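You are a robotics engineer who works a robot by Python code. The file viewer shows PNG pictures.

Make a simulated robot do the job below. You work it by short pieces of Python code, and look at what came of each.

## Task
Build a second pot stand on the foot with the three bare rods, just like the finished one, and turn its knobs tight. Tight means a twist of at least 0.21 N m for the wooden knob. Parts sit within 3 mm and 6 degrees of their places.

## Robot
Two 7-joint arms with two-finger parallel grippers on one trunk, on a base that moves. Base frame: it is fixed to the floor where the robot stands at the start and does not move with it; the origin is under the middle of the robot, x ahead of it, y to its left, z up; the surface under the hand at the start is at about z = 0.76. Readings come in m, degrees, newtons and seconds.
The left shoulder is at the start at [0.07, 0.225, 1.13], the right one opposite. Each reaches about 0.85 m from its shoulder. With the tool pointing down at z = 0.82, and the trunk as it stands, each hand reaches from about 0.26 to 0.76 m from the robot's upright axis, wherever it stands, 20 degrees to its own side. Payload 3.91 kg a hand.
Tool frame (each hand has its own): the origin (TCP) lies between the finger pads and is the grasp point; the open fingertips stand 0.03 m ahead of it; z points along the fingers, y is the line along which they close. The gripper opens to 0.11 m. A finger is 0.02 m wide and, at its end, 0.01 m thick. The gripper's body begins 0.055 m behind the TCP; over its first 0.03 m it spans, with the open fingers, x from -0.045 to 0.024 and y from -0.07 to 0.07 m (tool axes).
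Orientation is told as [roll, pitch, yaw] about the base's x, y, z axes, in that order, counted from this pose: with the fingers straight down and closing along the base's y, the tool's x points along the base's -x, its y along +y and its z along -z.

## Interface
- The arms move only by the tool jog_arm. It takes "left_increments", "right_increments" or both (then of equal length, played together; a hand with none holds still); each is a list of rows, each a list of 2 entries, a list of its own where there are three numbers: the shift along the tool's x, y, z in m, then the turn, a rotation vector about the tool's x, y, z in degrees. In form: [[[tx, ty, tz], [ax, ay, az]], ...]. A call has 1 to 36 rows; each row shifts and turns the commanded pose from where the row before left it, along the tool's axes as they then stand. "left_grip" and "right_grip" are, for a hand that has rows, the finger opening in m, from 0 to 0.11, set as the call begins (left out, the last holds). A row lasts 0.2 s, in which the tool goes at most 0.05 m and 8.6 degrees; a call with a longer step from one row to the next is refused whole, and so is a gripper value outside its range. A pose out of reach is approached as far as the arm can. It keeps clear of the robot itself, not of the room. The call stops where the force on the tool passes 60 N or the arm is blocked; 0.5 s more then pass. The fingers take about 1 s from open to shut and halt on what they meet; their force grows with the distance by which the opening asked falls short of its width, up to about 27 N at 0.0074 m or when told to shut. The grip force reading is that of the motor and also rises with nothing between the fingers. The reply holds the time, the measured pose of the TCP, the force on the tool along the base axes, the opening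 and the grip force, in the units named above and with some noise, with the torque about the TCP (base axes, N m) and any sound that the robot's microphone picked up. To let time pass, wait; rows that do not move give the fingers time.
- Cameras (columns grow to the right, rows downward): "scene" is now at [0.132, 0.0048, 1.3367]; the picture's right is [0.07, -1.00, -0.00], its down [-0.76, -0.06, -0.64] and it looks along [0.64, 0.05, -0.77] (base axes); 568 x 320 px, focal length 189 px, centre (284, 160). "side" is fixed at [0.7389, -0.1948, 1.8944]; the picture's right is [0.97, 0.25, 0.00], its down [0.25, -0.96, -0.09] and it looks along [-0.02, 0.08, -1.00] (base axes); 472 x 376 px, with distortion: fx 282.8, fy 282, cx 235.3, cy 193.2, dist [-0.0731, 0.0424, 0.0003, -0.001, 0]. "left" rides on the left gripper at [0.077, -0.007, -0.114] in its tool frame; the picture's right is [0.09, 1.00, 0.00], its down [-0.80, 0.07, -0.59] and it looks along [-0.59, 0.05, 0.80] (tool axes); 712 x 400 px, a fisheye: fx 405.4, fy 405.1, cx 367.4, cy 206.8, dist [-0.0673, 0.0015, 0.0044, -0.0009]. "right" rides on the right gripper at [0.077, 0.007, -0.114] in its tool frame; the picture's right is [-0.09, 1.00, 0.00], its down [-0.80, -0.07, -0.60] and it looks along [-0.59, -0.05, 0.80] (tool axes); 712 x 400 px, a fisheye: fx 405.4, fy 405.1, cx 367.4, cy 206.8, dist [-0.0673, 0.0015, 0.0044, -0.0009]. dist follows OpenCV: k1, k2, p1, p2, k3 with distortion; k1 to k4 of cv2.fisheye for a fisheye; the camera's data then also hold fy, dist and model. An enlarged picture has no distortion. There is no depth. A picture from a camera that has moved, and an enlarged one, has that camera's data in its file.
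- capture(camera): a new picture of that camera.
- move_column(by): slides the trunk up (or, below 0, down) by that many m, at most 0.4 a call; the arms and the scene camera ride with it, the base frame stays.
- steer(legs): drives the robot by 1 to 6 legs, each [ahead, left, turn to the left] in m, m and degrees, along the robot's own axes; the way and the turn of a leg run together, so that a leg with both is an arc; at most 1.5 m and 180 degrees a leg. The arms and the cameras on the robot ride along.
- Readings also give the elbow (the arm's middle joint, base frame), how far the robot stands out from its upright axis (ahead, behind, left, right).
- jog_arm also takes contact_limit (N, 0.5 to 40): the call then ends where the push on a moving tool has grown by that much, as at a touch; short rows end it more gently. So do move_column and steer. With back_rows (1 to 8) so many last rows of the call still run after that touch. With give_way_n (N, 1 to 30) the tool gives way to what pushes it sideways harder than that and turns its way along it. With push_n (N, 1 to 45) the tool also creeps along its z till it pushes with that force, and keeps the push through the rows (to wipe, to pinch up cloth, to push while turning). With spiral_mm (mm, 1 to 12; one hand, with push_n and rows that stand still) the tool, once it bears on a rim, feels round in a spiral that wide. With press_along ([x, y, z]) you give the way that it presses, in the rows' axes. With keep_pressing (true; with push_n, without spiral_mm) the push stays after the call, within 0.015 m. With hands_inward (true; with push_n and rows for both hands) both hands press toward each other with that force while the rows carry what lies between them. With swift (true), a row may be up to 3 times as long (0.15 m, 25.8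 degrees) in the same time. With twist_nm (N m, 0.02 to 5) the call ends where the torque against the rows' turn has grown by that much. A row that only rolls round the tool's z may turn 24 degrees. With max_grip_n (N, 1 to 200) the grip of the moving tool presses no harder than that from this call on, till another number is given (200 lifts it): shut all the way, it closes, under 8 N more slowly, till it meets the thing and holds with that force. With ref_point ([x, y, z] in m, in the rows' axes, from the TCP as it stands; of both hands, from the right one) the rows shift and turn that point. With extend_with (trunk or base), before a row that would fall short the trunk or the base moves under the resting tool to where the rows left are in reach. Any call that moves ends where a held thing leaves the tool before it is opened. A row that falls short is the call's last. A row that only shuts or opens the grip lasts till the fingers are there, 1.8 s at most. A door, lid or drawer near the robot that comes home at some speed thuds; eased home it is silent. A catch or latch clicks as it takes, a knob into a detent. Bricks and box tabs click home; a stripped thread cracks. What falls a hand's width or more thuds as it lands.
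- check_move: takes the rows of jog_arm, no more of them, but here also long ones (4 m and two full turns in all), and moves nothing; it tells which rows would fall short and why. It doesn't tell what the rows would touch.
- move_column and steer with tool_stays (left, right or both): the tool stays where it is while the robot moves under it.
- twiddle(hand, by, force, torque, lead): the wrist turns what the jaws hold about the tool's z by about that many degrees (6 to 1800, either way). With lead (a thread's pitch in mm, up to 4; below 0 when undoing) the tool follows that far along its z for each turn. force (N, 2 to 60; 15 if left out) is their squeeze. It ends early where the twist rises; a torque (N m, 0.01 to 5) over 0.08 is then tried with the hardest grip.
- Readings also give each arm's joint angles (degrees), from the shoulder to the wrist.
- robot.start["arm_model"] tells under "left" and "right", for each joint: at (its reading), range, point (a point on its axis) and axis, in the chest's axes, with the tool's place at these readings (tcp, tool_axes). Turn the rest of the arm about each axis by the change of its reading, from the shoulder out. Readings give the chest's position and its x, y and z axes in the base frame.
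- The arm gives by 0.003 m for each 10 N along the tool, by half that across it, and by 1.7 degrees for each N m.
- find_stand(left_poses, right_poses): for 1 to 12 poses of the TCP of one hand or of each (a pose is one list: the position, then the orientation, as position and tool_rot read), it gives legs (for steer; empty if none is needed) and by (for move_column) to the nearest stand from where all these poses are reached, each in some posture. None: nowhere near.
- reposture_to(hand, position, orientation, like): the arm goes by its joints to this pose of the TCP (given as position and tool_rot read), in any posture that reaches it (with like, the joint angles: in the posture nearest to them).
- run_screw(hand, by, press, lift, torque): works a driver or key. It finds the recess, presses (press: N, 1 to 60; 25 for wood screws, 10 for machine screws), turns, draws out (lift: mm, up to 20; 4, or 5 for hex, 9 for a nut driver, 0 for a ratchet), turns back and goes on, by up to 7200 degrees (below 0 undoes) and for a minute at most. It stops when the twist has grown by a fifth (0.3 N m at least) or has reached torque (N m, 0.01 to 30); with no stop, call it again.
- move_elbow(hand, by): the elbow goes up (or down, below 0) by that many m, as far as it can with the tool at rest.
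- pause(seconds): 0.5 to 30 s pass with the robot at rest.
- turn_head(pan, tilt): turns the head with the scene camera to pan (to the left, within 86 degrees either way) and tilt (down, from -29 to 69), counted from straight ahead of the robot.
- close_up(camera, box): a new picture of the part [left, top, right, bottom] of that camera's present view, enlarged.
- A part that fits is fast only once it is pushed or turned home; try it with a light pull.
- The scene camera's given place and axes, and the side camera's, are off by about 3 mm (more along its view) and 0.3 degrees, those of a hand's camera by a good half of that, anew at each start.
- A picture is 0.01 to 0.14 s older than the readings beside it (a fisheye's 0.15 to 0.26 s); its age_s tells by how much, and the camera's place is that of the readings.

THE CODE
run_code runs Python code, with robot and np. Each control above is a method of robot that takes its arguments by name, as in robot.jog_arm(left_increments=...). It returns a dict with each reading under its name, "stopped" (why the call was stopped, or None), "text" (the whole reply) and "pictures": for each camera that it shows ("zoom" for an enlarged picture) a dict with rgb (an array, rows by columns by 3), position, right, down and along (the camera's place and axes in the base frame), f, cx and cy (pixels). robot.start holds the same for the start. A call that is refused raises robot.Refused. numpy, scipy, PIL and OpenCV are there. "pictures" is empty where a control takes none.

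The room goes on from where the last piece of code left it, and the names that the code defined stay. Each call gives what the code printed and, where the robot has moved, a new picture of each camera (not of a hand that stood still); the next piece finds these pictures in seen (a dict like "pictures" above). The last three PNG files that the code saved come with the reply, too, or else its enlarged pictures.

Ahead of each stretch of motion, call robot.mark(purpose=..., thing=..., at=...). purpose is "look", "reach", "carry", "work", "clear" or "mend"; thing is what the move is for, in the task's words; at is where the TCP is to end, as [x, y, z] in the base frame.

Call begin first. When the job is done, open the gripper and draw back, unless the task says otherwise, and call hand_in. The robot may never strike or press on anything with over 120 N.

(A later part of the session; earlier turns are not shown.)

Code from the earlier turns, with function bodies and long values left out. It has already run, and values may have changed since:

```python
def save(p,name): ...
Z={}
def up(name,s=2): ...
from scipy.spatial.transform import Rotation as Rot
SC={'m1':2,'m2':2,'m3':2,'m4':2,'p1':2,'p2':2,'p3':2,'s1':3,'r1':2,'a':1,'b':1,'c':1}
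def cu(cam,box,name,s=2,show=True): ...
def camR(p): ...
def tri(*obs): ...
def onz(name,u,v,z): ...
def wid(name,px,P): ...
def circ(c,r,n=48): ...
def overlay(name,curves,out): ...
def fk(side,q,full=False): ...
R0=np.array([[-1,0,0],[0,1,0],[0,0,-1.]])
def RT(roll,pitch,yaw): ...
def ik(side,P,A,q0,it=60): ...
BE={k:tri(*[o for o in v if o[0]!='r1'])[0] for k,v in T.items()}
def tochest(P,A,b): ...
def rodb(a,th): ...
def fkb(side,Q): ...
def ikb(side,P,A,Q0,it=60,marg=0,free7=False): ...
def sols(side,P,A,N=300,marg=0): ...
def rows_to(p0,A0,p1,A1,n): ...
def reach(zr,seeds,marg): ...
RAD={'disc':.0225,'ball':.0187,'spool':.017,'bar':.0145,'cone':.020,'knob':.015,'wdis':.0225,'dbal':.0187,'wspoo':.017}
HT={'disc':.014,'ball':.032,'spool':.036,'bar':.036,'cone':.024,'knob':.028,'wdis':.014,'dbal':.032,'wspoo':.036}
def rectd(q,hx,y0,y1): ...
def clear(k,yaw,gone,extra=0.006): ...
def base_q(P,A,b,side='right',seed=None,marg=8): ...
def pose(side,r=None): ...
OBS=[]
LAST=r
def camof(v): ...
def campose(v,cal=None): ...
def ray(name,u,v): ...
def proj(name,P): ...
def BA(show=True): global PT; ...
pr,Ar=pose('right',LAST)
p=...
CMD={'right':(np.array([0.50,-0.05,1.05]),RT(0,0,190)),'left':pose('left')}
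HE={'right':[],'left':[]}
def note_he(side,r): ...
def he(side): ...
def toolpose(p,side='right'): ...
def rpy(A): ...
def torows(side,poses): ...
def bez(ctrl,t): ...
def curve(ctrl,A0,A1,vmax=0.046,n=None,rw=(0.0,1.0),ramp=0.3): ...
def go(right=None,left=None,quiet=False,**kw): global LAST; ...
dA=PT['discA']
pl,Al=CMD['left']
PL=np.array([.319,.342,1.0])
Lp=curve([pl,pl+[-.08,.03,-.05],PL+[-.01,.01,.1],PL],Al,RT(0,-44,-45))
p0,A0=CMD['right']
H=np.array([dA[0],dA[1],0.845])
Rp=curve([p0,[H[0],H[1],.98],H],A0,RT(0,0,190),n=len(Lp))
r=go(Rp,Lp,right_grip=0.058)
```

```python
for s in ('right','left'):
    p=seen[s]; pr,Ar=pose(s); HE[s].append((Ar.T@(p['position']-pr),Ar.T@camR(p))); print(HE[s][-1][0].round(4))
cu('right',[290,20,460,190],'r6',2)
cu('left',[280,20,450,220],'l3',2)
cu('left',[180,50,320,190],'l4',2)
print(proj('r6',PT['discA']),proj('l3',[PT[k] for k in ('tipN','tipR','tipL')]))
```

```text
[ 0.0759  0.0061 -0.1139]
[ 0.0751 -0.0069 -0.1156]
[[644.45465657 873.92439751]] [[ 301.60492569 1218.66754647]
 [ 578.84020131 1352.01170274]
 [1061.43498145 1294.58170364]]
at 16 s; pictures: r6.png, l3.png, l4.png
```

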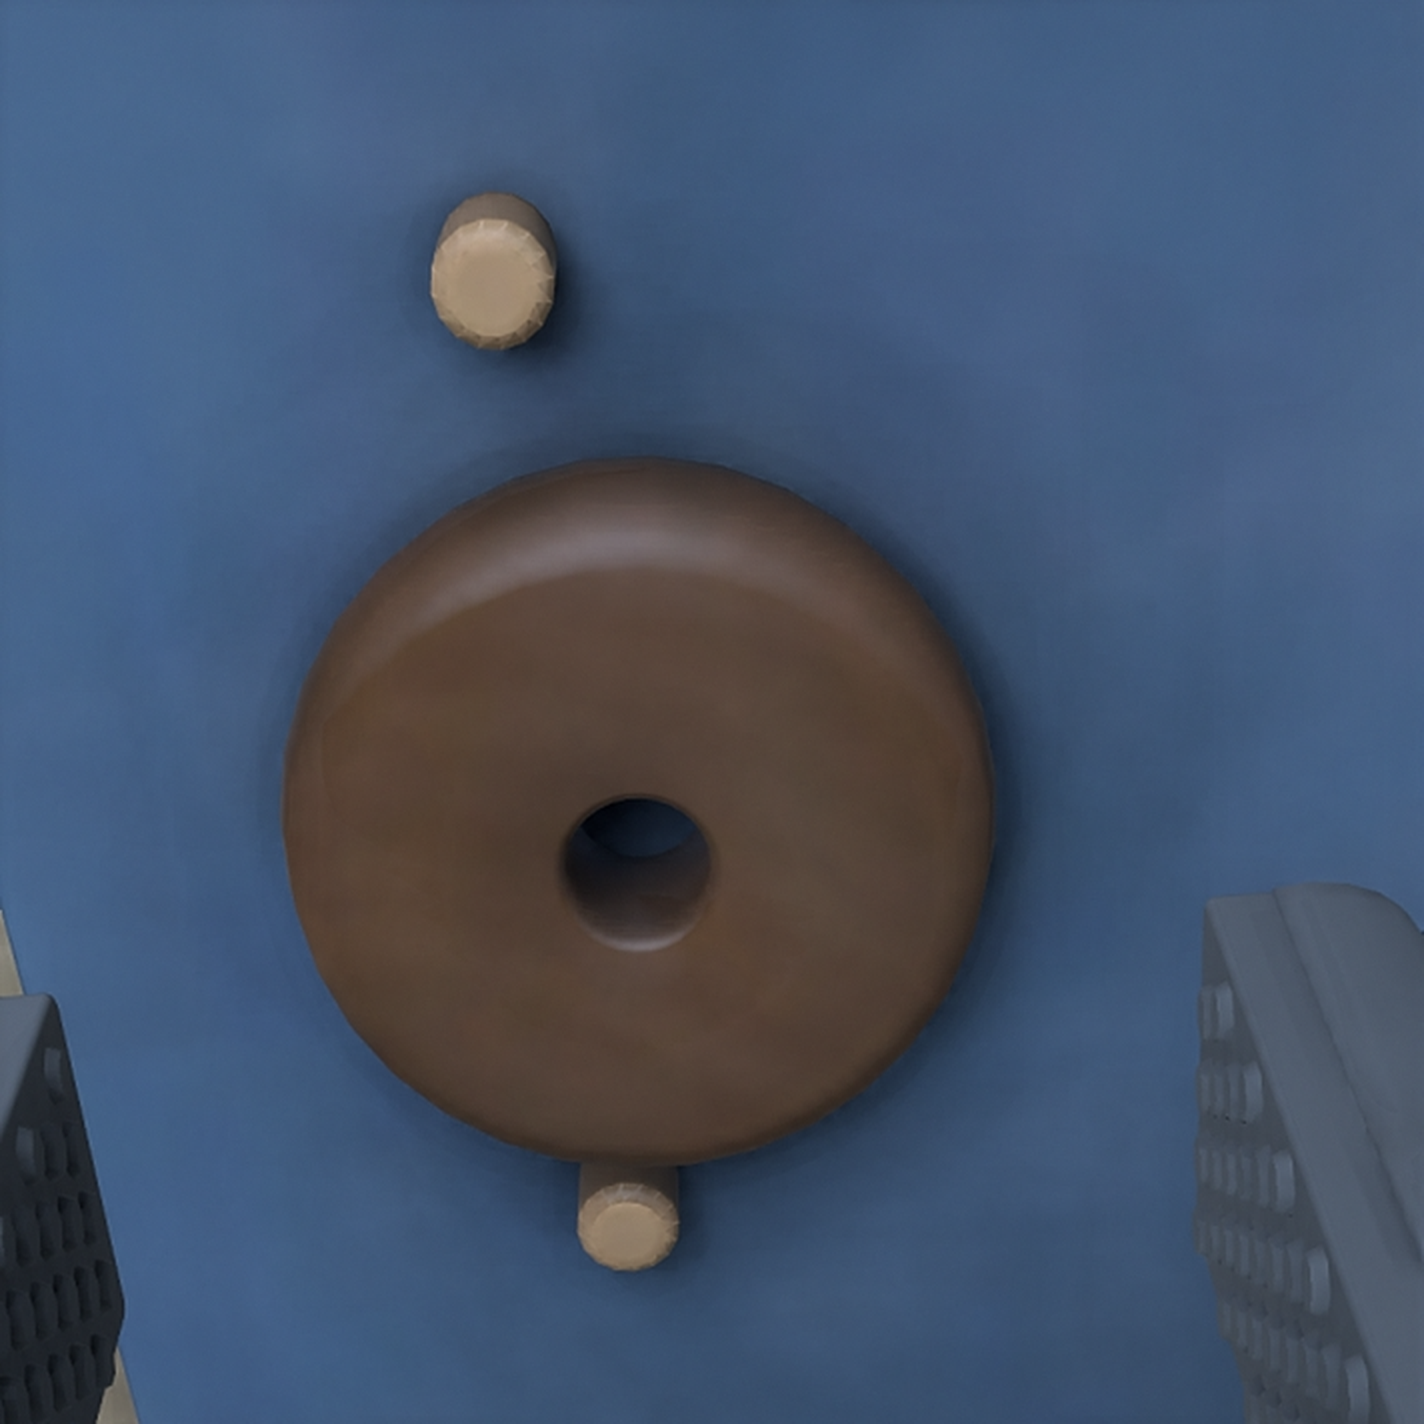

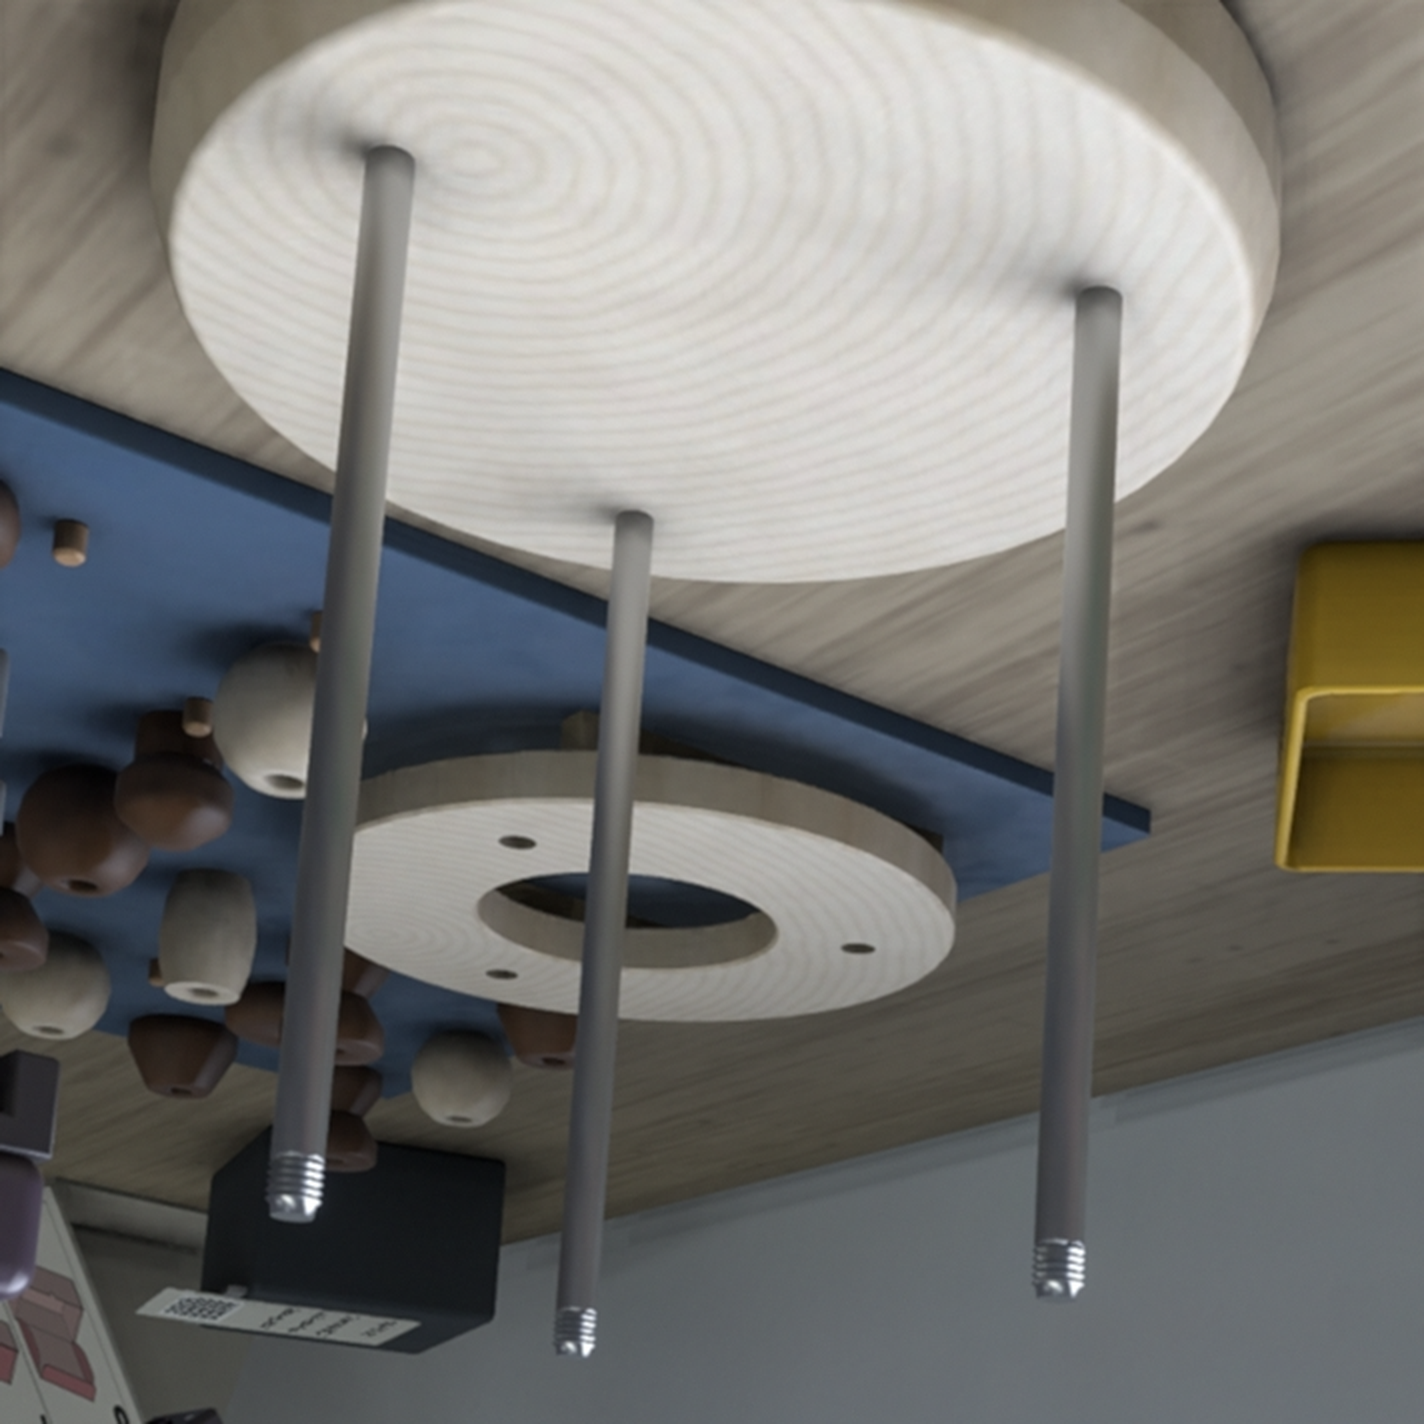

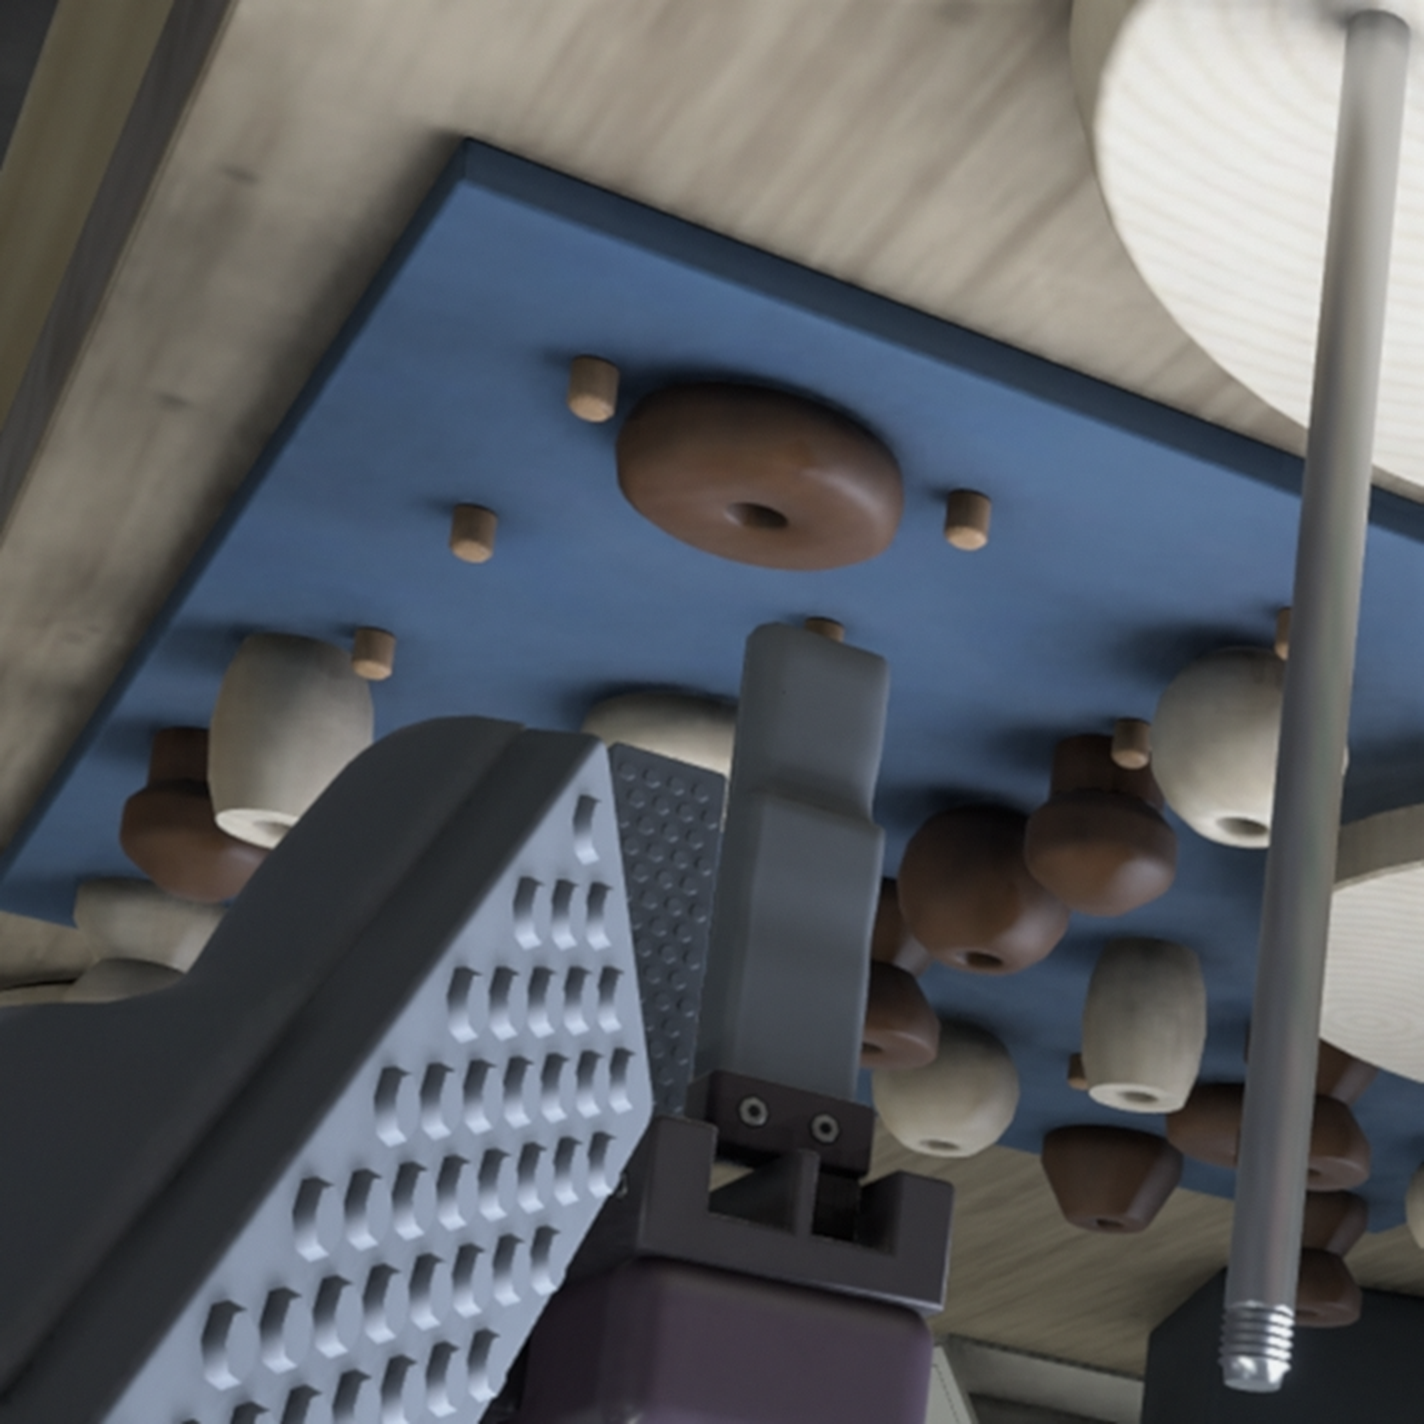

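```python
OBS=[o for o in OBS if o[:2]!=('coneB','l2')]
OBS.append(('discA','r6',636,871))
for k,u,v in [('tipN',293,1216),('tipR',574,1352),('tipL',1057,1296),('rootN',389,160),('rootR',634,521),('rootL',1099,298),('ringh1',517,842),('ringh2',501,974),('ringh3',857,948),('ballA',284,781),('dball',84,885),('barB',204,992),('ballB',50,1030),('coneB',181,1090),('ballC',459,1119),('coneC',555,1061)]: OBS.append((k,'l3',u,v))
for k,u,v in [('discA',757,515),('matn',461,180)]: OBS.append((k,'l4',u,v))
OBS+= [('matn','s1',288,48),('matn','r1',1335,168),('matn','r5',35,992),('matn','l2',1130,645)]
BA()
pr,Ar=toolpose(Z['r6']); print(pr,rpy(Ar),he('right')[0])
for sg in (1,-1):
    print(proj('l4',[pr+Ar@[x,sg*0.02875,0.03] for x in (-.01,.01)]).round(0))
print('disc dia',wid('r6',711,PT['discA']-[0,0,.007]),'hole',wid('r6',151,PT['discA']),'rod',wid('l3',54,PT['tipN']),wid('l3',57,PT['tipN']),'px/mm l4',1/wid('l4',1,pr))
```

```text
rms mm 0.33535648756881536 [(('coneC', 'l3'), np.float64(1.08)), (('matc', 's1'), np.float64(0.91)), (('dball', 'l3'), np.float64(0.91)), (('tipL', 'r3'), np.float64(0.83))]
right [0.   0.01 3.07] [0.06 0.14 0.02] sd [0.34 0.5  0.76]
left [-1.52 -0.4   3.14] [-0.06  0.21 -0.11] sd [0.45 0.68 0.75]
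side [-0.33  2.46 -2.09] [ 0.03  0.02 -0.08] sd [1.77 1.92 1.41]
scene [ 0.34  0.58 -3.56] [ 0.09  0.1  -0.17] sd [0.91 0.88 1.  ]
ballA [ 0.5841 -0.0501  0.8012] [0.23 0.24 0.73]
ballB [ 0.6821 -0.2903  0.8018] [0.34 0.35 0.82]
ballC [ 0.8289 -0.2508  0.8024] [0.49 0.44 0.91]
barA [ 0.4759 -0.2075  0.8048] [0.24 0.26 0.79]
barB [ 0.6744 -0.1982  0.8054] [0.3  0.29 0.8 ]
barC [ 0.6739 -0.3449  0.8051] [0.37 0.4  0.85]
coneA [ 0.6083 -0.3706  0.7927] [0.37 0.43 0.86]
coneB [ 0.7716 -0.34    0.7937] [0.48 0.49 0.94]
coneC [ 0.8106 -0.1863  0.7941] [0.46 0.39 0.88]
dball [ 0.6018 -0.1586  0.8012] [0.25 0.25 0.76]
discA [ 0.4802 -0.05    0.7829] [0.19 0.22 0.71]
discB [ 0.5593 -0.2732  0.7826] [0.29 0.32 0.83]
discC [ 0.7663 -0.2726  0.7834] [0.47 0.4  0.91]
matc [ 0.4982 -0.428   0.7687] [0.45 0.54 1.15]
matn [ 0.4118 -0.0197  0.7688] [0.24 0.28 0.69]
ringh1 [ 0.6535 -0.0418  0.7961] [0.28 0.26 0.76]
ringh2 [ 0.7296 -0.1266  0.7964] [0.36 0.31 0.8 ]
ringh3 [ 0.7649 -0.0182  0.7965] [0.41 0.33 0.81]
rootL [0.5373 0.2104 0.7918] [0.33 0.37 0.67]
rootN [0.4445 0.144  0.7919] [0.27 0.34 0.65]
rootR [0.5487 0.0972 0.7923] [0.26 0.29 0.69]
spoolA [ 0.6164 -0.2246  0.8054] [0.28 0.29 0.81]
spoolB [ 0.7363 -0.2121  0.8056] [0.41 0.34 0.87]
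spoolC [ 0.839  -0.3323  0.8059] [0.58 0.53 1.04]
tipL [0.5373 0.21   0.9553] [0.26 0.34 0.73]
tipN [0.4447 0.1431 0.9553] [0.23 0.31 0.72]
tipR [0.549  0.0965 0.9549] [0.22 0.27 0.74]
wdisc [ 0.5405 -0.1714  0.7829] [0.24 0.25 0.8 ]
wspool [ 0.5211 -0.3836  0.8044] [0.33 0.42 0.85]
[ 0.48114454 -0.04991291  0.84485481] [  -0.16   -0.07 -169.84] [ 0.07647074  0.00679394 -0.11395294]
[[621. 730.]
 [737. 765.]]
[[750. 627.]
 [873. 667.]]
disc dia 45.95240139509782 hole 9.47500670207429 rod 7.696584368991856 8.124172389491404 px/mm l4 6.1443236331615765
at 16 s; pictures: none, as the robot has not moved
```

```python
MAT=0.7688; TIP=0.9552
def look(side='right'):
    p=robot.capture(camera=side)['pictures'][side]; return p
def go(right=None,left=None,quiet=False,**kw):
    global LAST,NOW
    a={}
    if right: a['right_increments']=torows('right',right)
    if left: a['left_increments']=torows('left',left)
    r=robot.jog_arm(**a,**kw); LAST=r
    for s,ps in (('right',right),('left',left)):
        if ps:
            CMD[s]=ps[-1]; pic=look(s); pr,Ar=pose(s,r); HE[s].append((Ar.T@(pic['position']-pr),Ar.T@camR(pic)))
            p,A=toolpose(pic,s)
            if s=='right': NOW=(p,A)
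            if not quiet: print('t',r['time'],s,'err',((p-CMD[s][0])*1000).round(1),'pos',p.round(4),rpy(A),'F',r[s+'_contact_force'],'gap',r[s+'_finger_gap'],r[s+'_grip_force'],'q',np.round(r[s+'_joint angles']))
    if r['stopped']: print('STOPPED',r['stopped'])
    for k in r:
        if k not in KEYS: print('  >',k,':',r[k])
    return r
KEYS=set(LAST.keys())
def still(n=1): return [CMD['right']]*n
NOW=toolpose(Z['r6'])
def aim(target):
    # commanded position that brings the measured TCP to the target
    return np.array(target)-(NOW[0]-CMD['right'][0])
p0,A0=CMD['right']; G_=aim([*PT['discA'][:2],MAT+0.0315])
go(curve([p0,G_],A0,A0,vmax=0.02))
go(still(),right_grip=0.0,max_grip_n=12)
cu('right',[270,70,470,260],'r7',2); cu('left',[205,55,295,145],'l5',1)
```

```text
t 16.7 right err [-0.8 -0.8 -0.1] pos [ 0.4788 -0.0509  0.8003] [  -0.03   -0.14 -169.88] F [-0.1, 0.0, 0.7] gap 0.0575 0.0 q [  79.   33. -126.  108.  -51.  -21.    4.]
t 18.3 right err [-0.4  0.2  0.6] pos [ 0.4793 -0.05    0.801 ] [  -0.      0.16 -169.91] F [-0.9, 0.1, 1.0] gap 0.0445 10.3 q [  79.   33. -126.  108.  -52.  -21.    4.]
  > left_mean force : [-0.01, -0.02, 0.14]
  > right_mean force : [-0.03, -0.08, 0.08]
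at 18 s; pictures: scene, right, side, r7.png, l5.png
```

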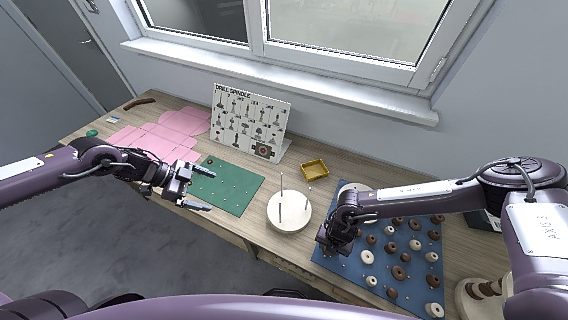

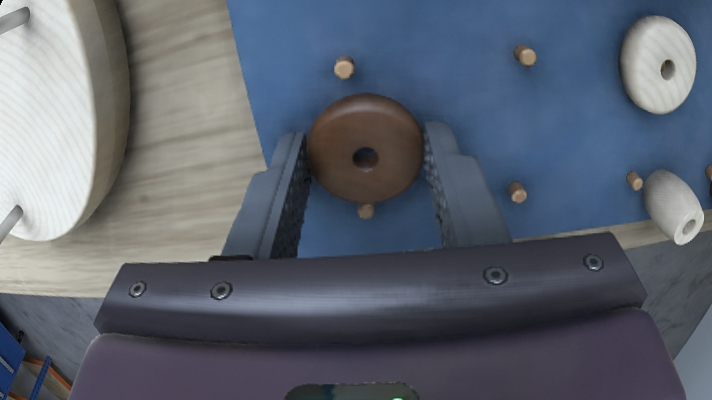

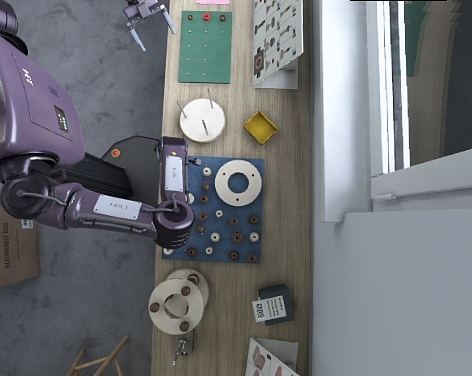

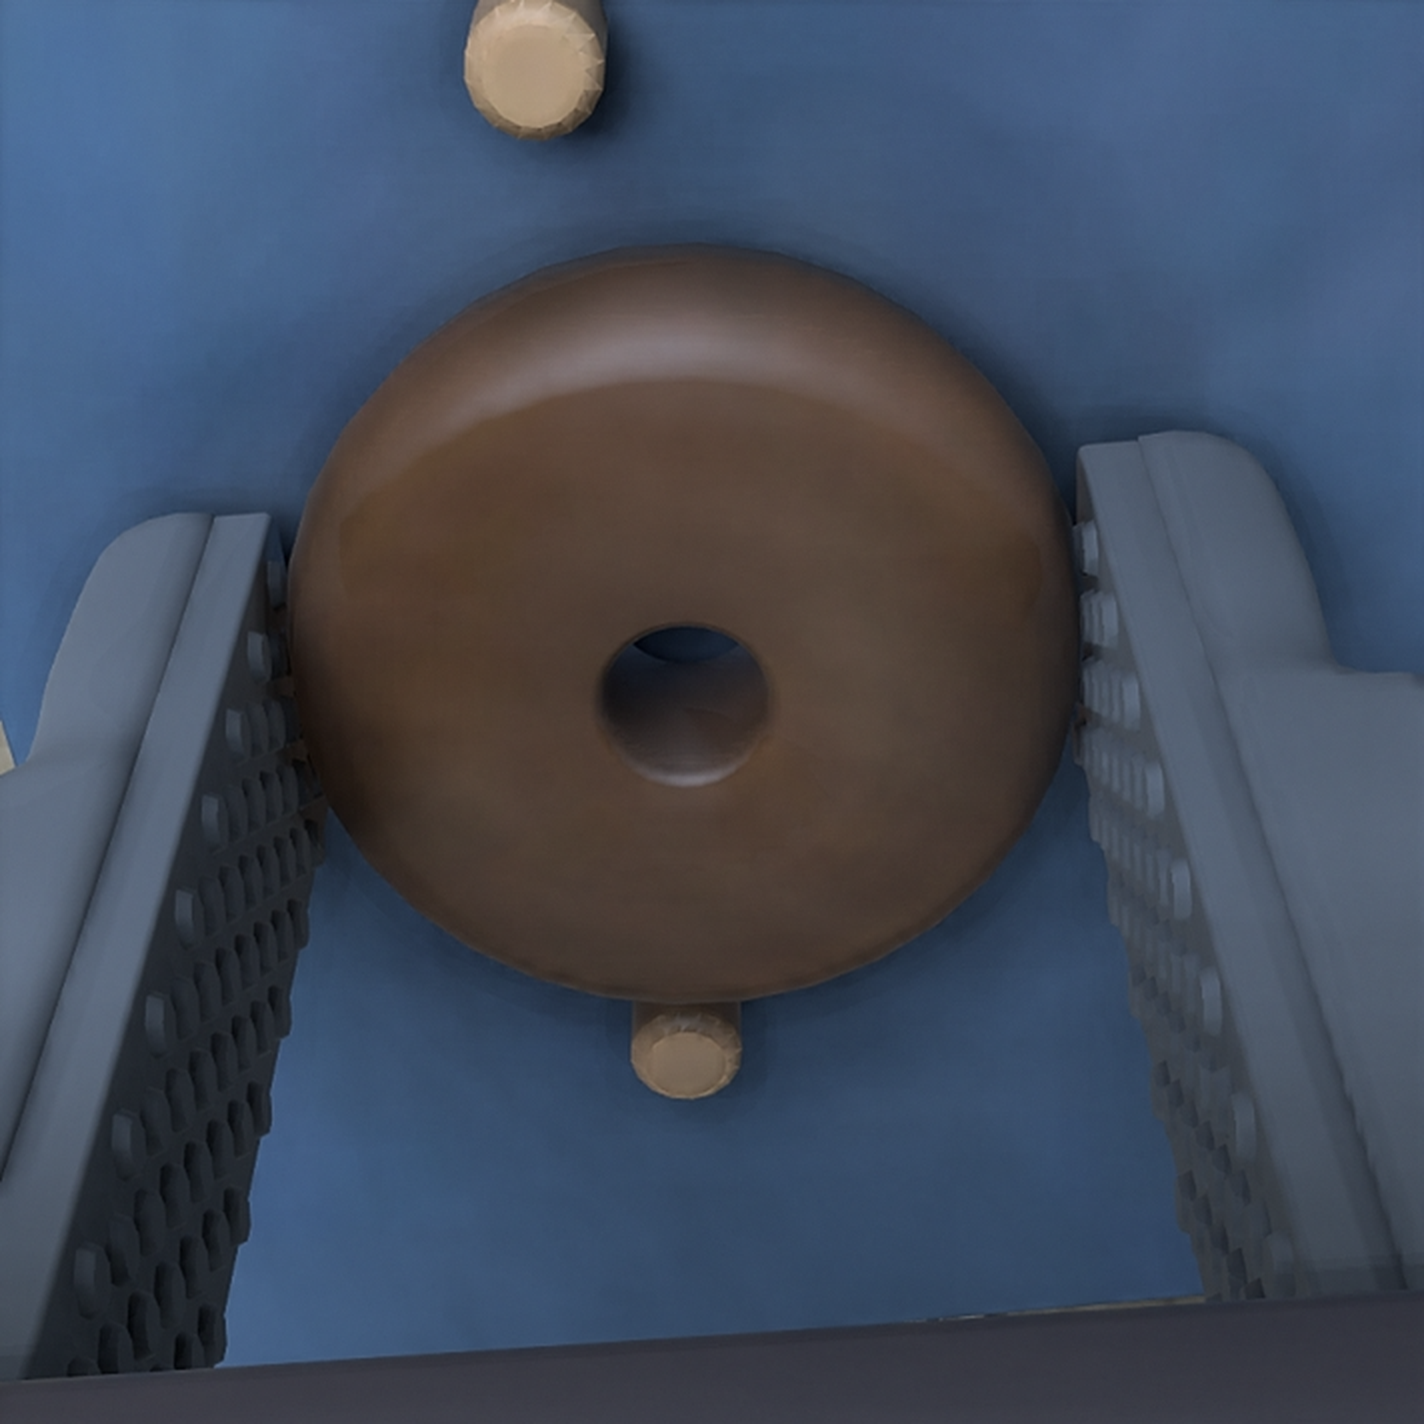

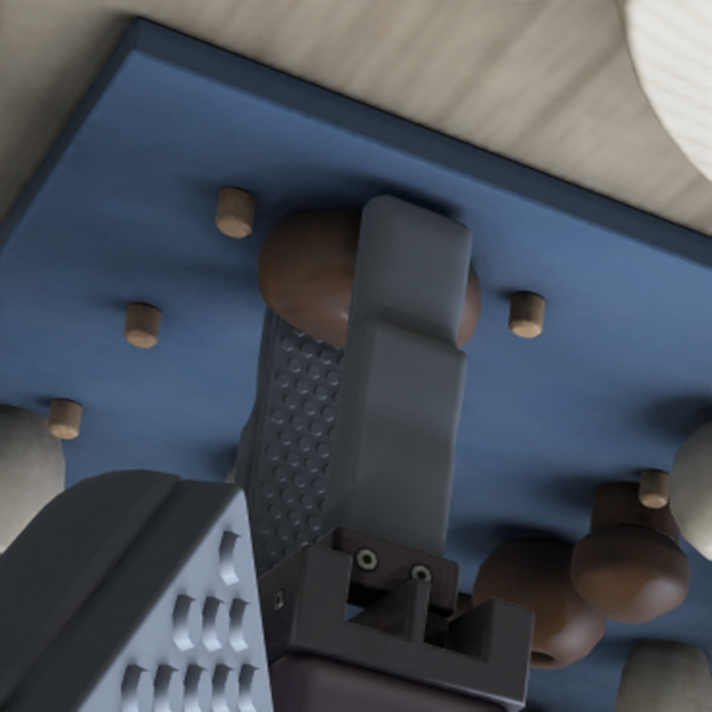

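```python
from scipy import ndimage as ndi
from scipy.optimize import minimize
def rawproj(name,P): return proj(name,P)/SC[name]
def findcirc(name,c,r,ax=np.eye(3),rng_=0.003,sign=0):
    g=np.log(np.asarray(Z[name]['rgb']).astype(float).mean(2)+8); g=ndi.gaussian_filter(g,1.2)
    a=np.linspace(0,2*np.pi,72,endpoint=False); U=np.outer(np.cos(a),ax[:,0])+np.outer(np.sin(a),ax[:,1])
    def sc(d,rr=r):
        cc=c+ax[:,0]*d[0]+ax[:,1]*d[1]; o=[]
        for k in (rr-.0002,rr+.0002):
            uv=rawproj(name,cc+k*U); o.append(ndi.map_coordinates(g,[uv[:,1]-.5,uv[:,0]-.5],order=1,mode='nearest'))
        df=o[1]-o[0]; df=np.abs(df) if sign==0 else np.maximum(sign*df,0)
        return np.sqrt(df+1e-4).mean()
    gs=np.arange(-rng_,rng_+1e-9,0.00025); best=max((sc((x,y)),x,y) for x in gs for y in gs)
    s=minimize(lambda v:-sc(v[:2]*1e-3,r+np.clip(v[2],-.3,.3)*1e-3),[best[1]*1e3,best[2]*1e3,0],method='Nelder-Mead',options={'initial_simplex':np.array([best[1]*1e3,best[2]*1e3,0])+np.r_[np.zeros((1,3)),0.12*np.eye(3)],'xatol':.01})
    return c+ax[:,0]*s.x[0]*1e-3+ax[:,1]*s.x[1]*1e-3,r+np.clip(s.x[2],-.3,.3)*1e-3,-s.fun
c,rr,q=findcirc('r7',PT['discA'],.0048); print(c.round(4),rr,q,proj('r7',c),onz('r7',685,704,.7829).round(4),PT['discA'].round(4))
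print('pegs',tri(('r7',535,65),('r6',492,283),('r5',96,735),('l4',967,535),('r1',1197,533)),tri(('r7',686,1062),('r6',628,1232),('r5',118,912),('l4',592,407),('r1',1201,332)))
INH=NOW[1].T@(c-NOW[0]); print('in hand',(INH*1000).round(2))
# gripper sample points and obstacles
def boxpts(x,y,z,st=0.008):
    ax=[np.linspace(a,b,max(2,int((b-a)/st)+2)) for a,b in (x,y,z)]; P=np.array(np.meshgrid(*ax)).reshape(3,-1).T
    return P[np.any([(np.isclose(P[:,i],ax[i][0]))|(np.isclose(P[:,i],ax[i][-1])) for i in range(3)],0)]
BODY=np.r_[boxpts((-.045,.024),(-.072,.072),(-.14,-.055)),boxpts((.024,.115),(-.03,.035),(-.16,-.095))]
def hand(g,held=None):
    P=[BODY]
    for s in (1,-1):
        for z,t in (((.005,.03),.011),((-.055,.005),.017)): P.append(boxpts((-.01,.01),(g/2,g/2+t),z,.005)*[1,s,1])
    if held:
        r_,z0,z1=held; P+=[circ([0,0,z],r_,24) for z in (z0,z1)]+[np.array([[0,0,z1]])]
    return np.vstack(P)
for k in ('knobA','knobB','knobC'): PT[k]=BE[k]+[0.0005,-0.0025,0]
GONE=set(); STACK={'N':0.792,'L':0.792,'R':0.792}
def obst(skip=()):
    O=[('model',.625,-.531,.093,.95),('modelknob',.625,-.531,.083,.98),('foot',.5103,.1499,.093,.792)]
    if 'ring' not in GONE: O.append(('ring',.716,-.0622,.0915,.7965))
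    for k in PT:
        if k[:-1] in RAD and k not in GONE: O.append((k,PT[k][0],PT[k][1],RAD[k[:-1]],MAT+HT[k[:-1]]+.001))
    for k in STACK: O+=[('rod'+k,*PT['tip'+k][:2],.004,TIP),('stack'+k,*PT['tip'+k][:2],.023,STACK[k])]
    return [o for o in O if o[0] not in skip]
def clearance(poses,g,held=None,skip=()):
    H=hand(g,held); ps=[CMD['right']]+list(poses); out={}
    W=np.vstack([(a[0]*(1-f)+b[0]*f)+H@(a[1]*(1-f)+b[1]*f).T for a,b in zip(ps[:-1],ps[1:]) for f in (.25,.5,.75,1)])
    for nm,x,y,r_,top in obst(skip):
        out[nm]=np.hypot(np.maximum(np.hypot(W[:,0]-x,W[:,1]-y)-r_,0),np.maximum(W[:,2]-top,0)).min()
    return [(k,round(float(v)*1000)) for k,v in sorted(out.items(),key=lambda t:t[1])[:4]]
AP=RT(0,0,190)
def carry_path(rod,hb,inh,gap=0.008,AP=AP):
    p0,A0=CMD['right']; E=np.array([*PT['tip'+rod][:2],TIP+gap+hb])-AP@[inh[0],inh[1],0]
    d=E-p0; d[2]=0
    return curve([p0,p0+[0,0,.12],p0+0.12*d+[0,0,E[2]-p0[2]+.03],E-0.5*d+[0,0,.05],E+[0,0,.04],E],A0,AP,rw=(0.2,0.95))
hb=INH[2]+0.014; GONE.add('discA')
P_=carry_path('L',hb,INH); print(len(P_),clearance(P_,.045,(.023,hb-.014,hb)),robot.check_move(right_increments=torows('right',P_))['text'])
print(np.array([p for p,A in P_]).round(3))
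```

```text
[ 0.4802 -0.0499  0.7829] 0.004680226795494738 0.505138887271619 [[685.00348221 700.5683945 ]] [ 0.48   -0.0499  0.7829] [ 0.4802 -0.05    0.7829]
pegs (array([ 0.5123, -0.0391,  0.7764]), [0.6, 0.5, 0.5, 0.1, 0.2]) (array([ 0.4508, -0.0521,  0.7766]), [0.5, 0.4, 0.2, 0.2, 0.3])
in hand [ 0.89  0.08 18.11]
12 [('rodL', 8), ('rodR', 36), ('rodN', 61), ('ballA', 63)] every row is in reach
[[ 0.48  -0.05   0.81 ]
 [ 0.48  -0.049  0.838]
 [ 0.481 -0.044  0.877]
 [ 0.484 -0.032  0.92 ]
 [ 0.488 -0.01   0.96 ]
 [ 0.495  0.021  0.992]
 [ 0.504  0.06   1.013]
 [ 0.513  0.103  1.024]
 [ 0.523  0.147  1.026]
 [ 0.531  0.185  1.019]
 [ 0.536  0.207  1.004]
 [ 0.536  0.21   0.995]]
at 18 s; pictures: scene, side
```

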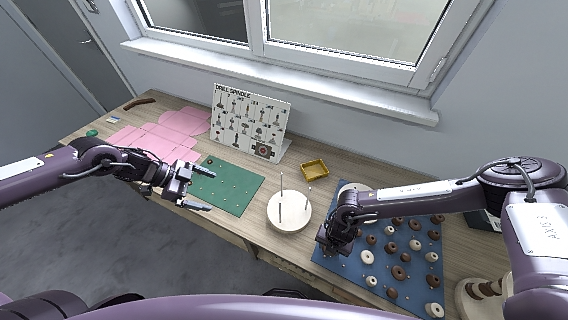

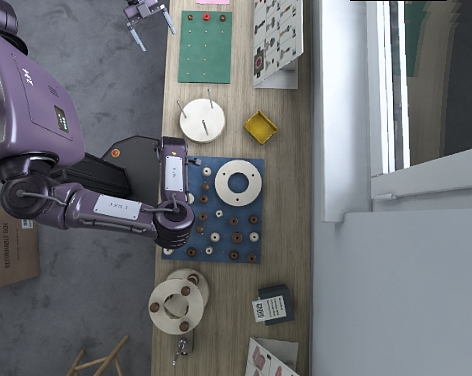

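```python
def carry_path(rod,hb,inh,gap=0.008,AP=AP):
    p0,A0=CMD['right']; E=np.array([*PT['tip'+rod][:2],TIP+gap+hb])-AP@[inh[0],inh[1],0]
    d=E-p0; d[2]=0
    return curve([p0,p0+[0,0,.12],p0+0.12*d+[0,0,E[2]-p0[2]+.02],E-0.5*d+[0,0,.04],E+[0,0,.035],E],A0,AP,rw=(0.2,0.95),ramp=0.4)
P_=carry_path('L',hb,INH)
robot.mark(purpose='carry',thing='dark disc bead onto the far-left rod',at=[float(P_[-1][0][0]),float(P_[-1][0][1]),0.905])
go(P_)
cu('right',[270,40,470,240],'r8',2); cu('left',[370,150,470,250],'l6',2)
```

```text
t 21.5 right err [-0.2  0.3  0.3] pos [0.5361 0.2103 0.9956] [   0.09   -0.15 -169.88] F [-0.3, 0.7, -0.6] gap 0.0445 10.0 q [ 101.   -4. -116.   67.  -69.   20.    6.]
at 21 s; pictures: scene, right, side, r8.png, l6.png
```

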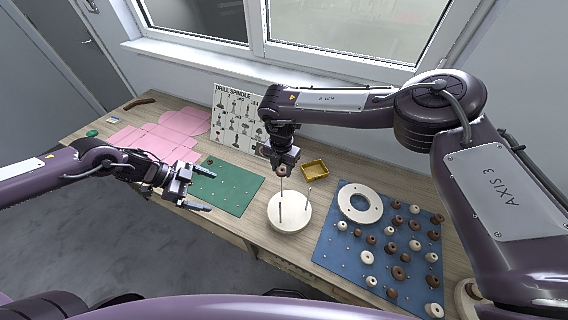

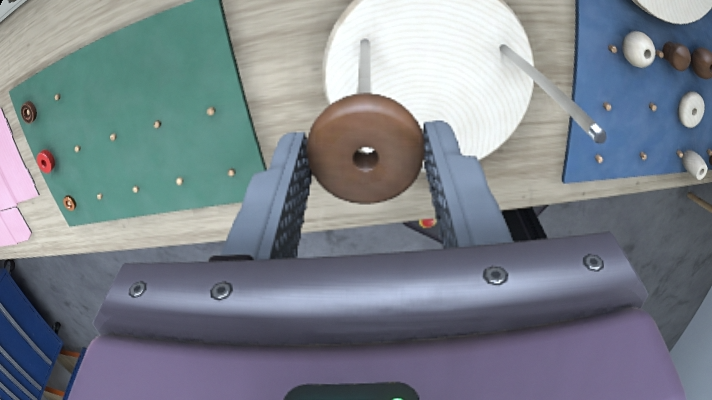

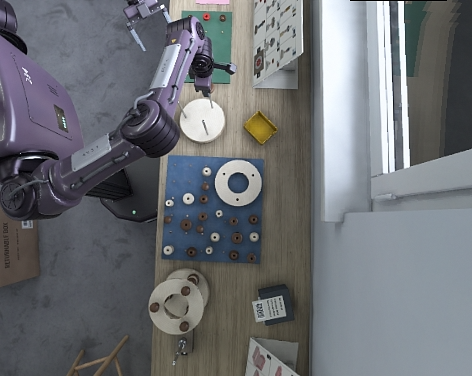

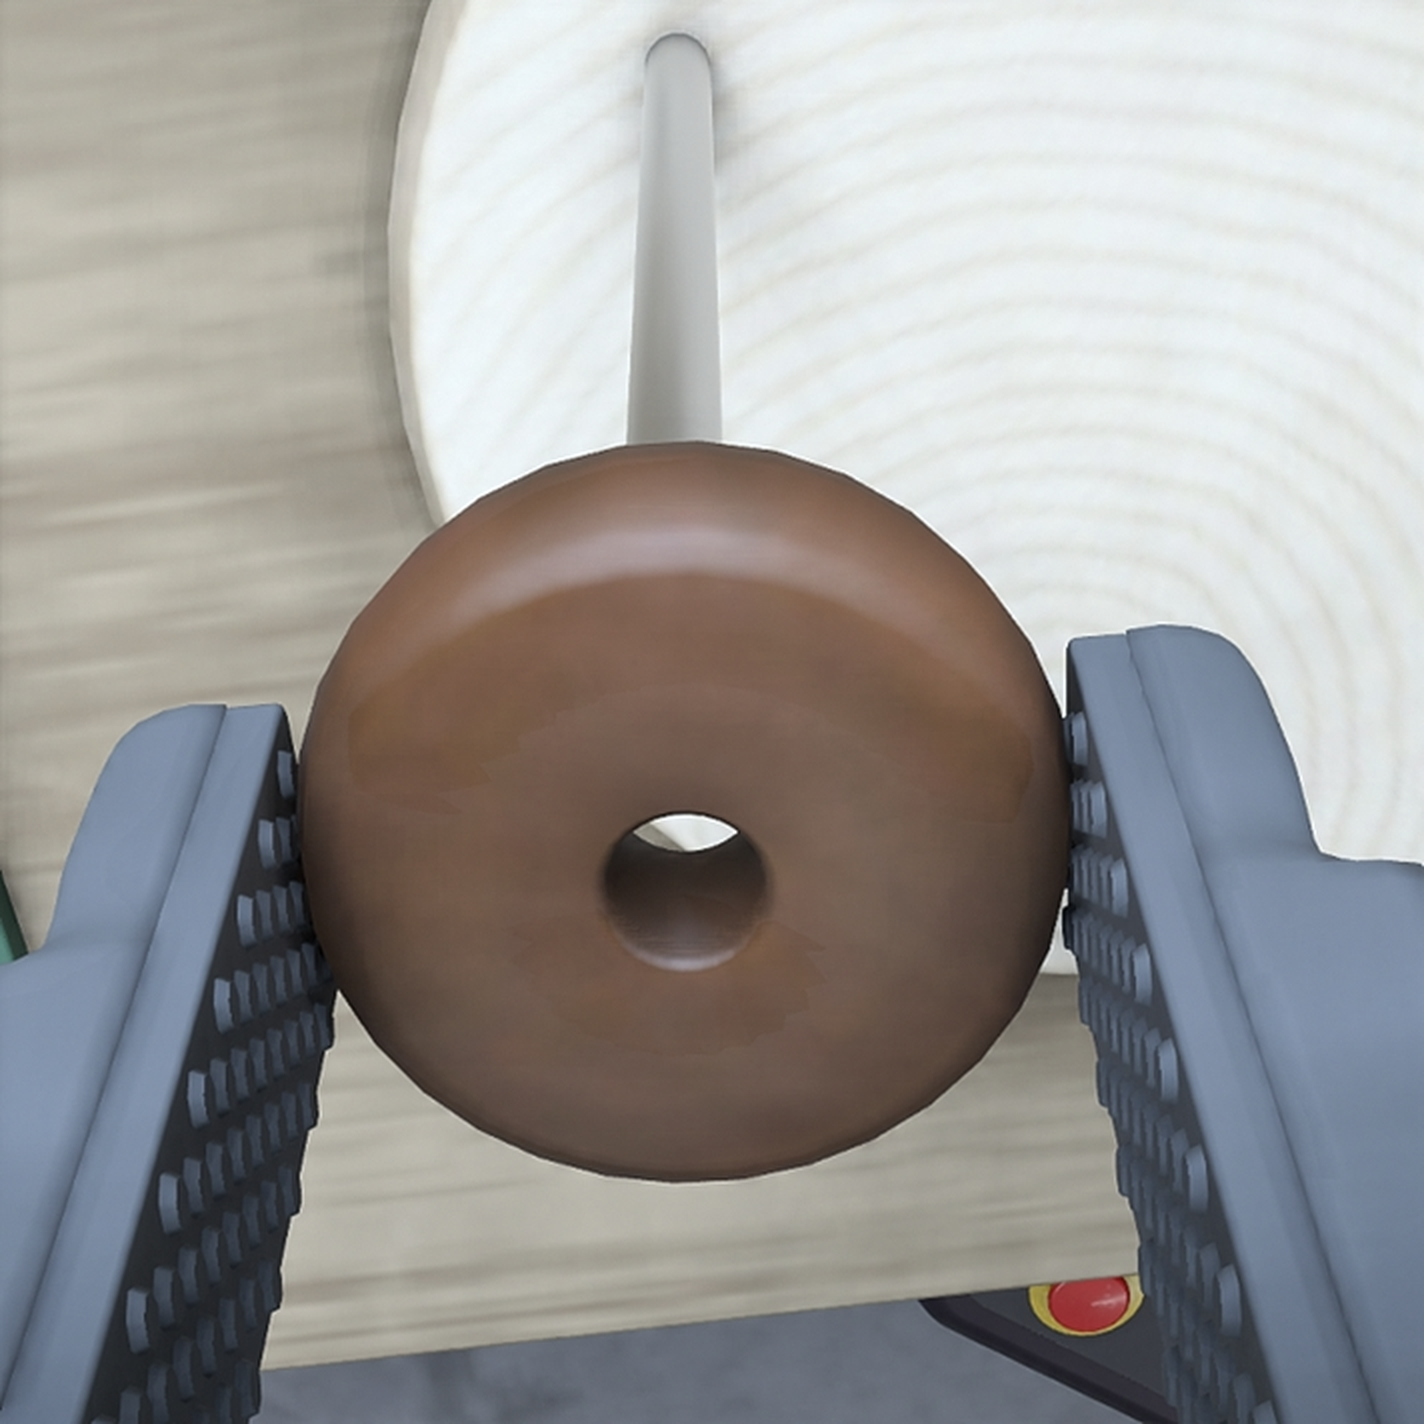

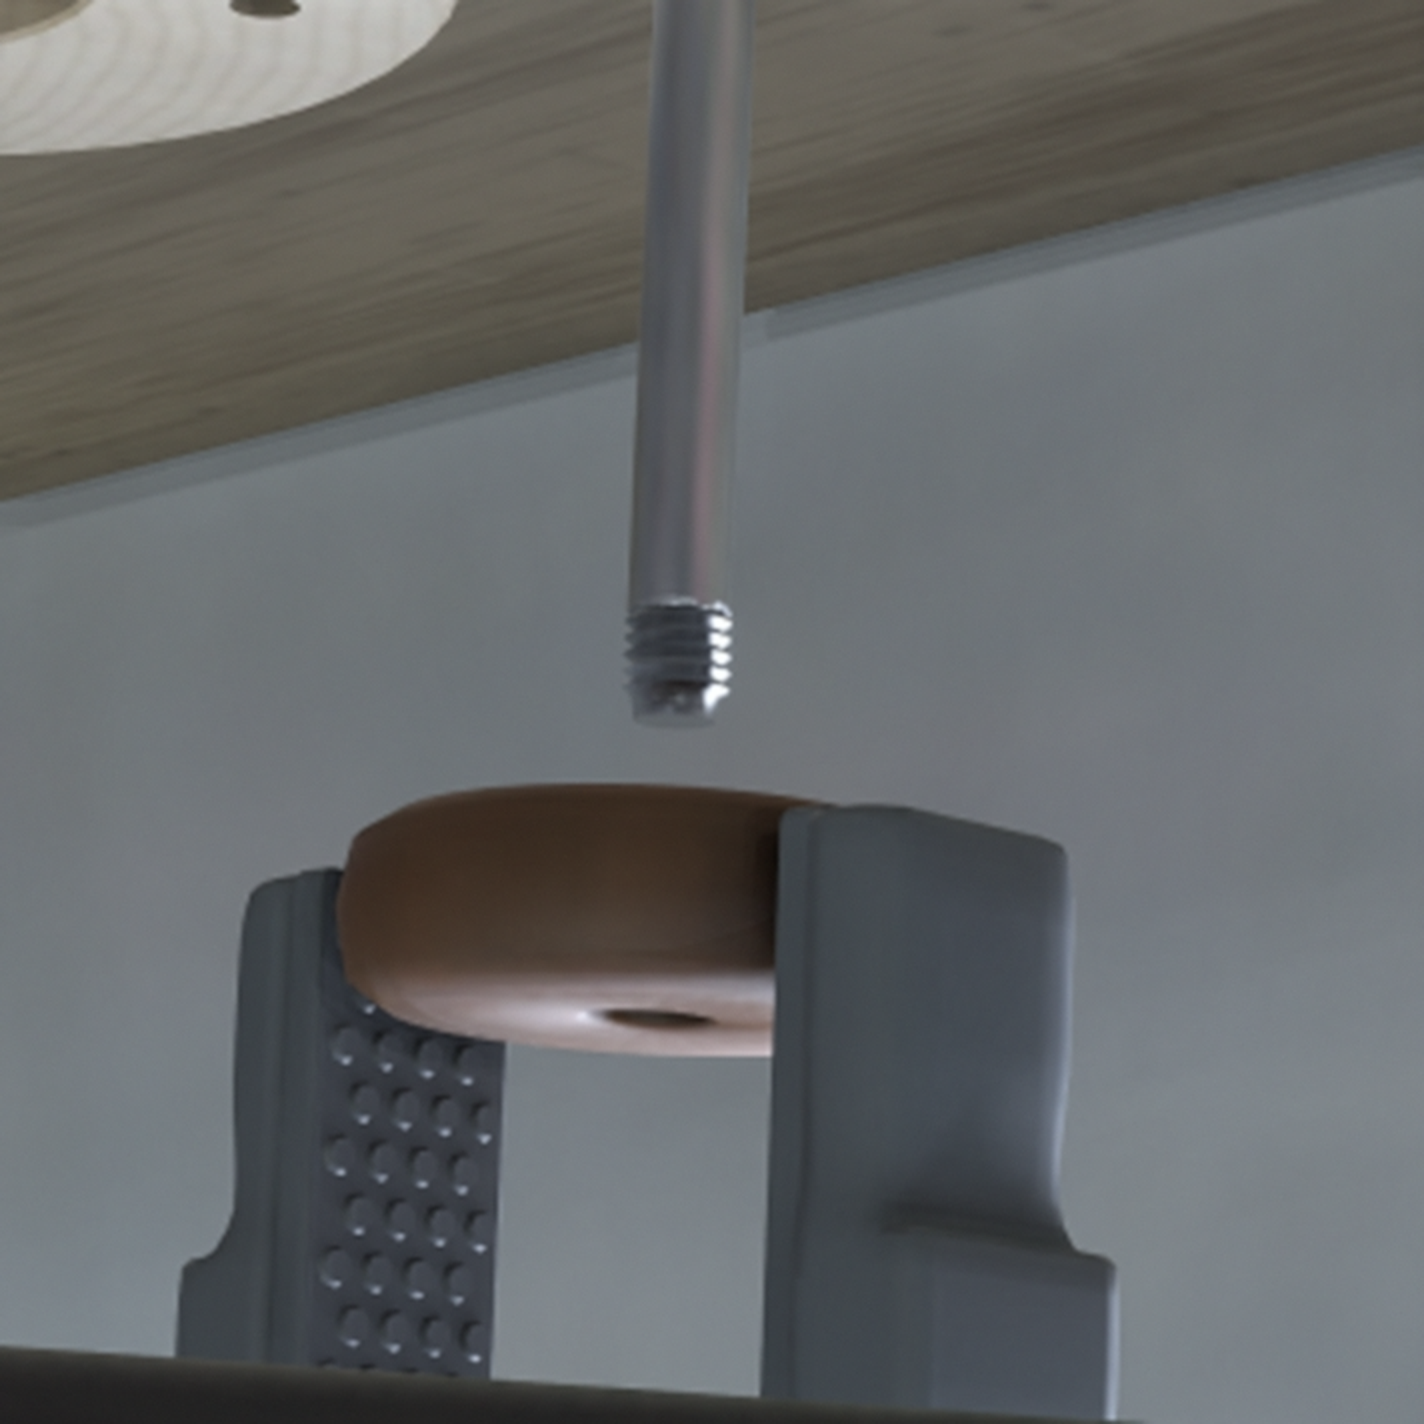

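```python
p,A=NOW
c,rr,q=findcirc('r8',p+A@INH,.0047,A); print('hole',c.round(4),(A.T@(c-p)*1000).round(2),'rod',PT['tipL'].round(4))
print('r8 pred root, z=.88',proj('r8',[PT['rootL'],[*PT['tipL'][:2],.86],[*PT['tipL'][:2],.88]]).round(0),'seen root (678,62); at v=430: 674')
print('l6 pred tip',proj('l6',[PT['tipL'],[*PT['tipL'][:2],.91],[*PT['tipL'][:2],c[2]],c]).round(0),'seen tip (674,718), hole (654,1018)')
print(tri(('l6',654,1018),('r8',686,890)))
cu('right',[560,100,640,180],'r9',1)
print(proj('r9',PT['tipR']))
```

```text
hole [0.5369 0.2104 0.9775] [ 0.85 -0.01 18.11] rod [0.5373 0.21   0.9553]
r8 pred root, z=.88 [[681.  70.]
 [686. 253.]
 [687. 323.]] seen root (678,62); at v=430: 674
l6 pred tip [[ 672.  716.]
 [ 696.  124.]
 [ 660. 1016.]
 [ 662. 1015.]] seen tip (674,718), hole (654,1018)
(array([0.5367, 0.2101, 0.9777]), [0.2, 0.2])
[[338.98574806 373.85323404]]
at 21 s; pictures: r9.png
```

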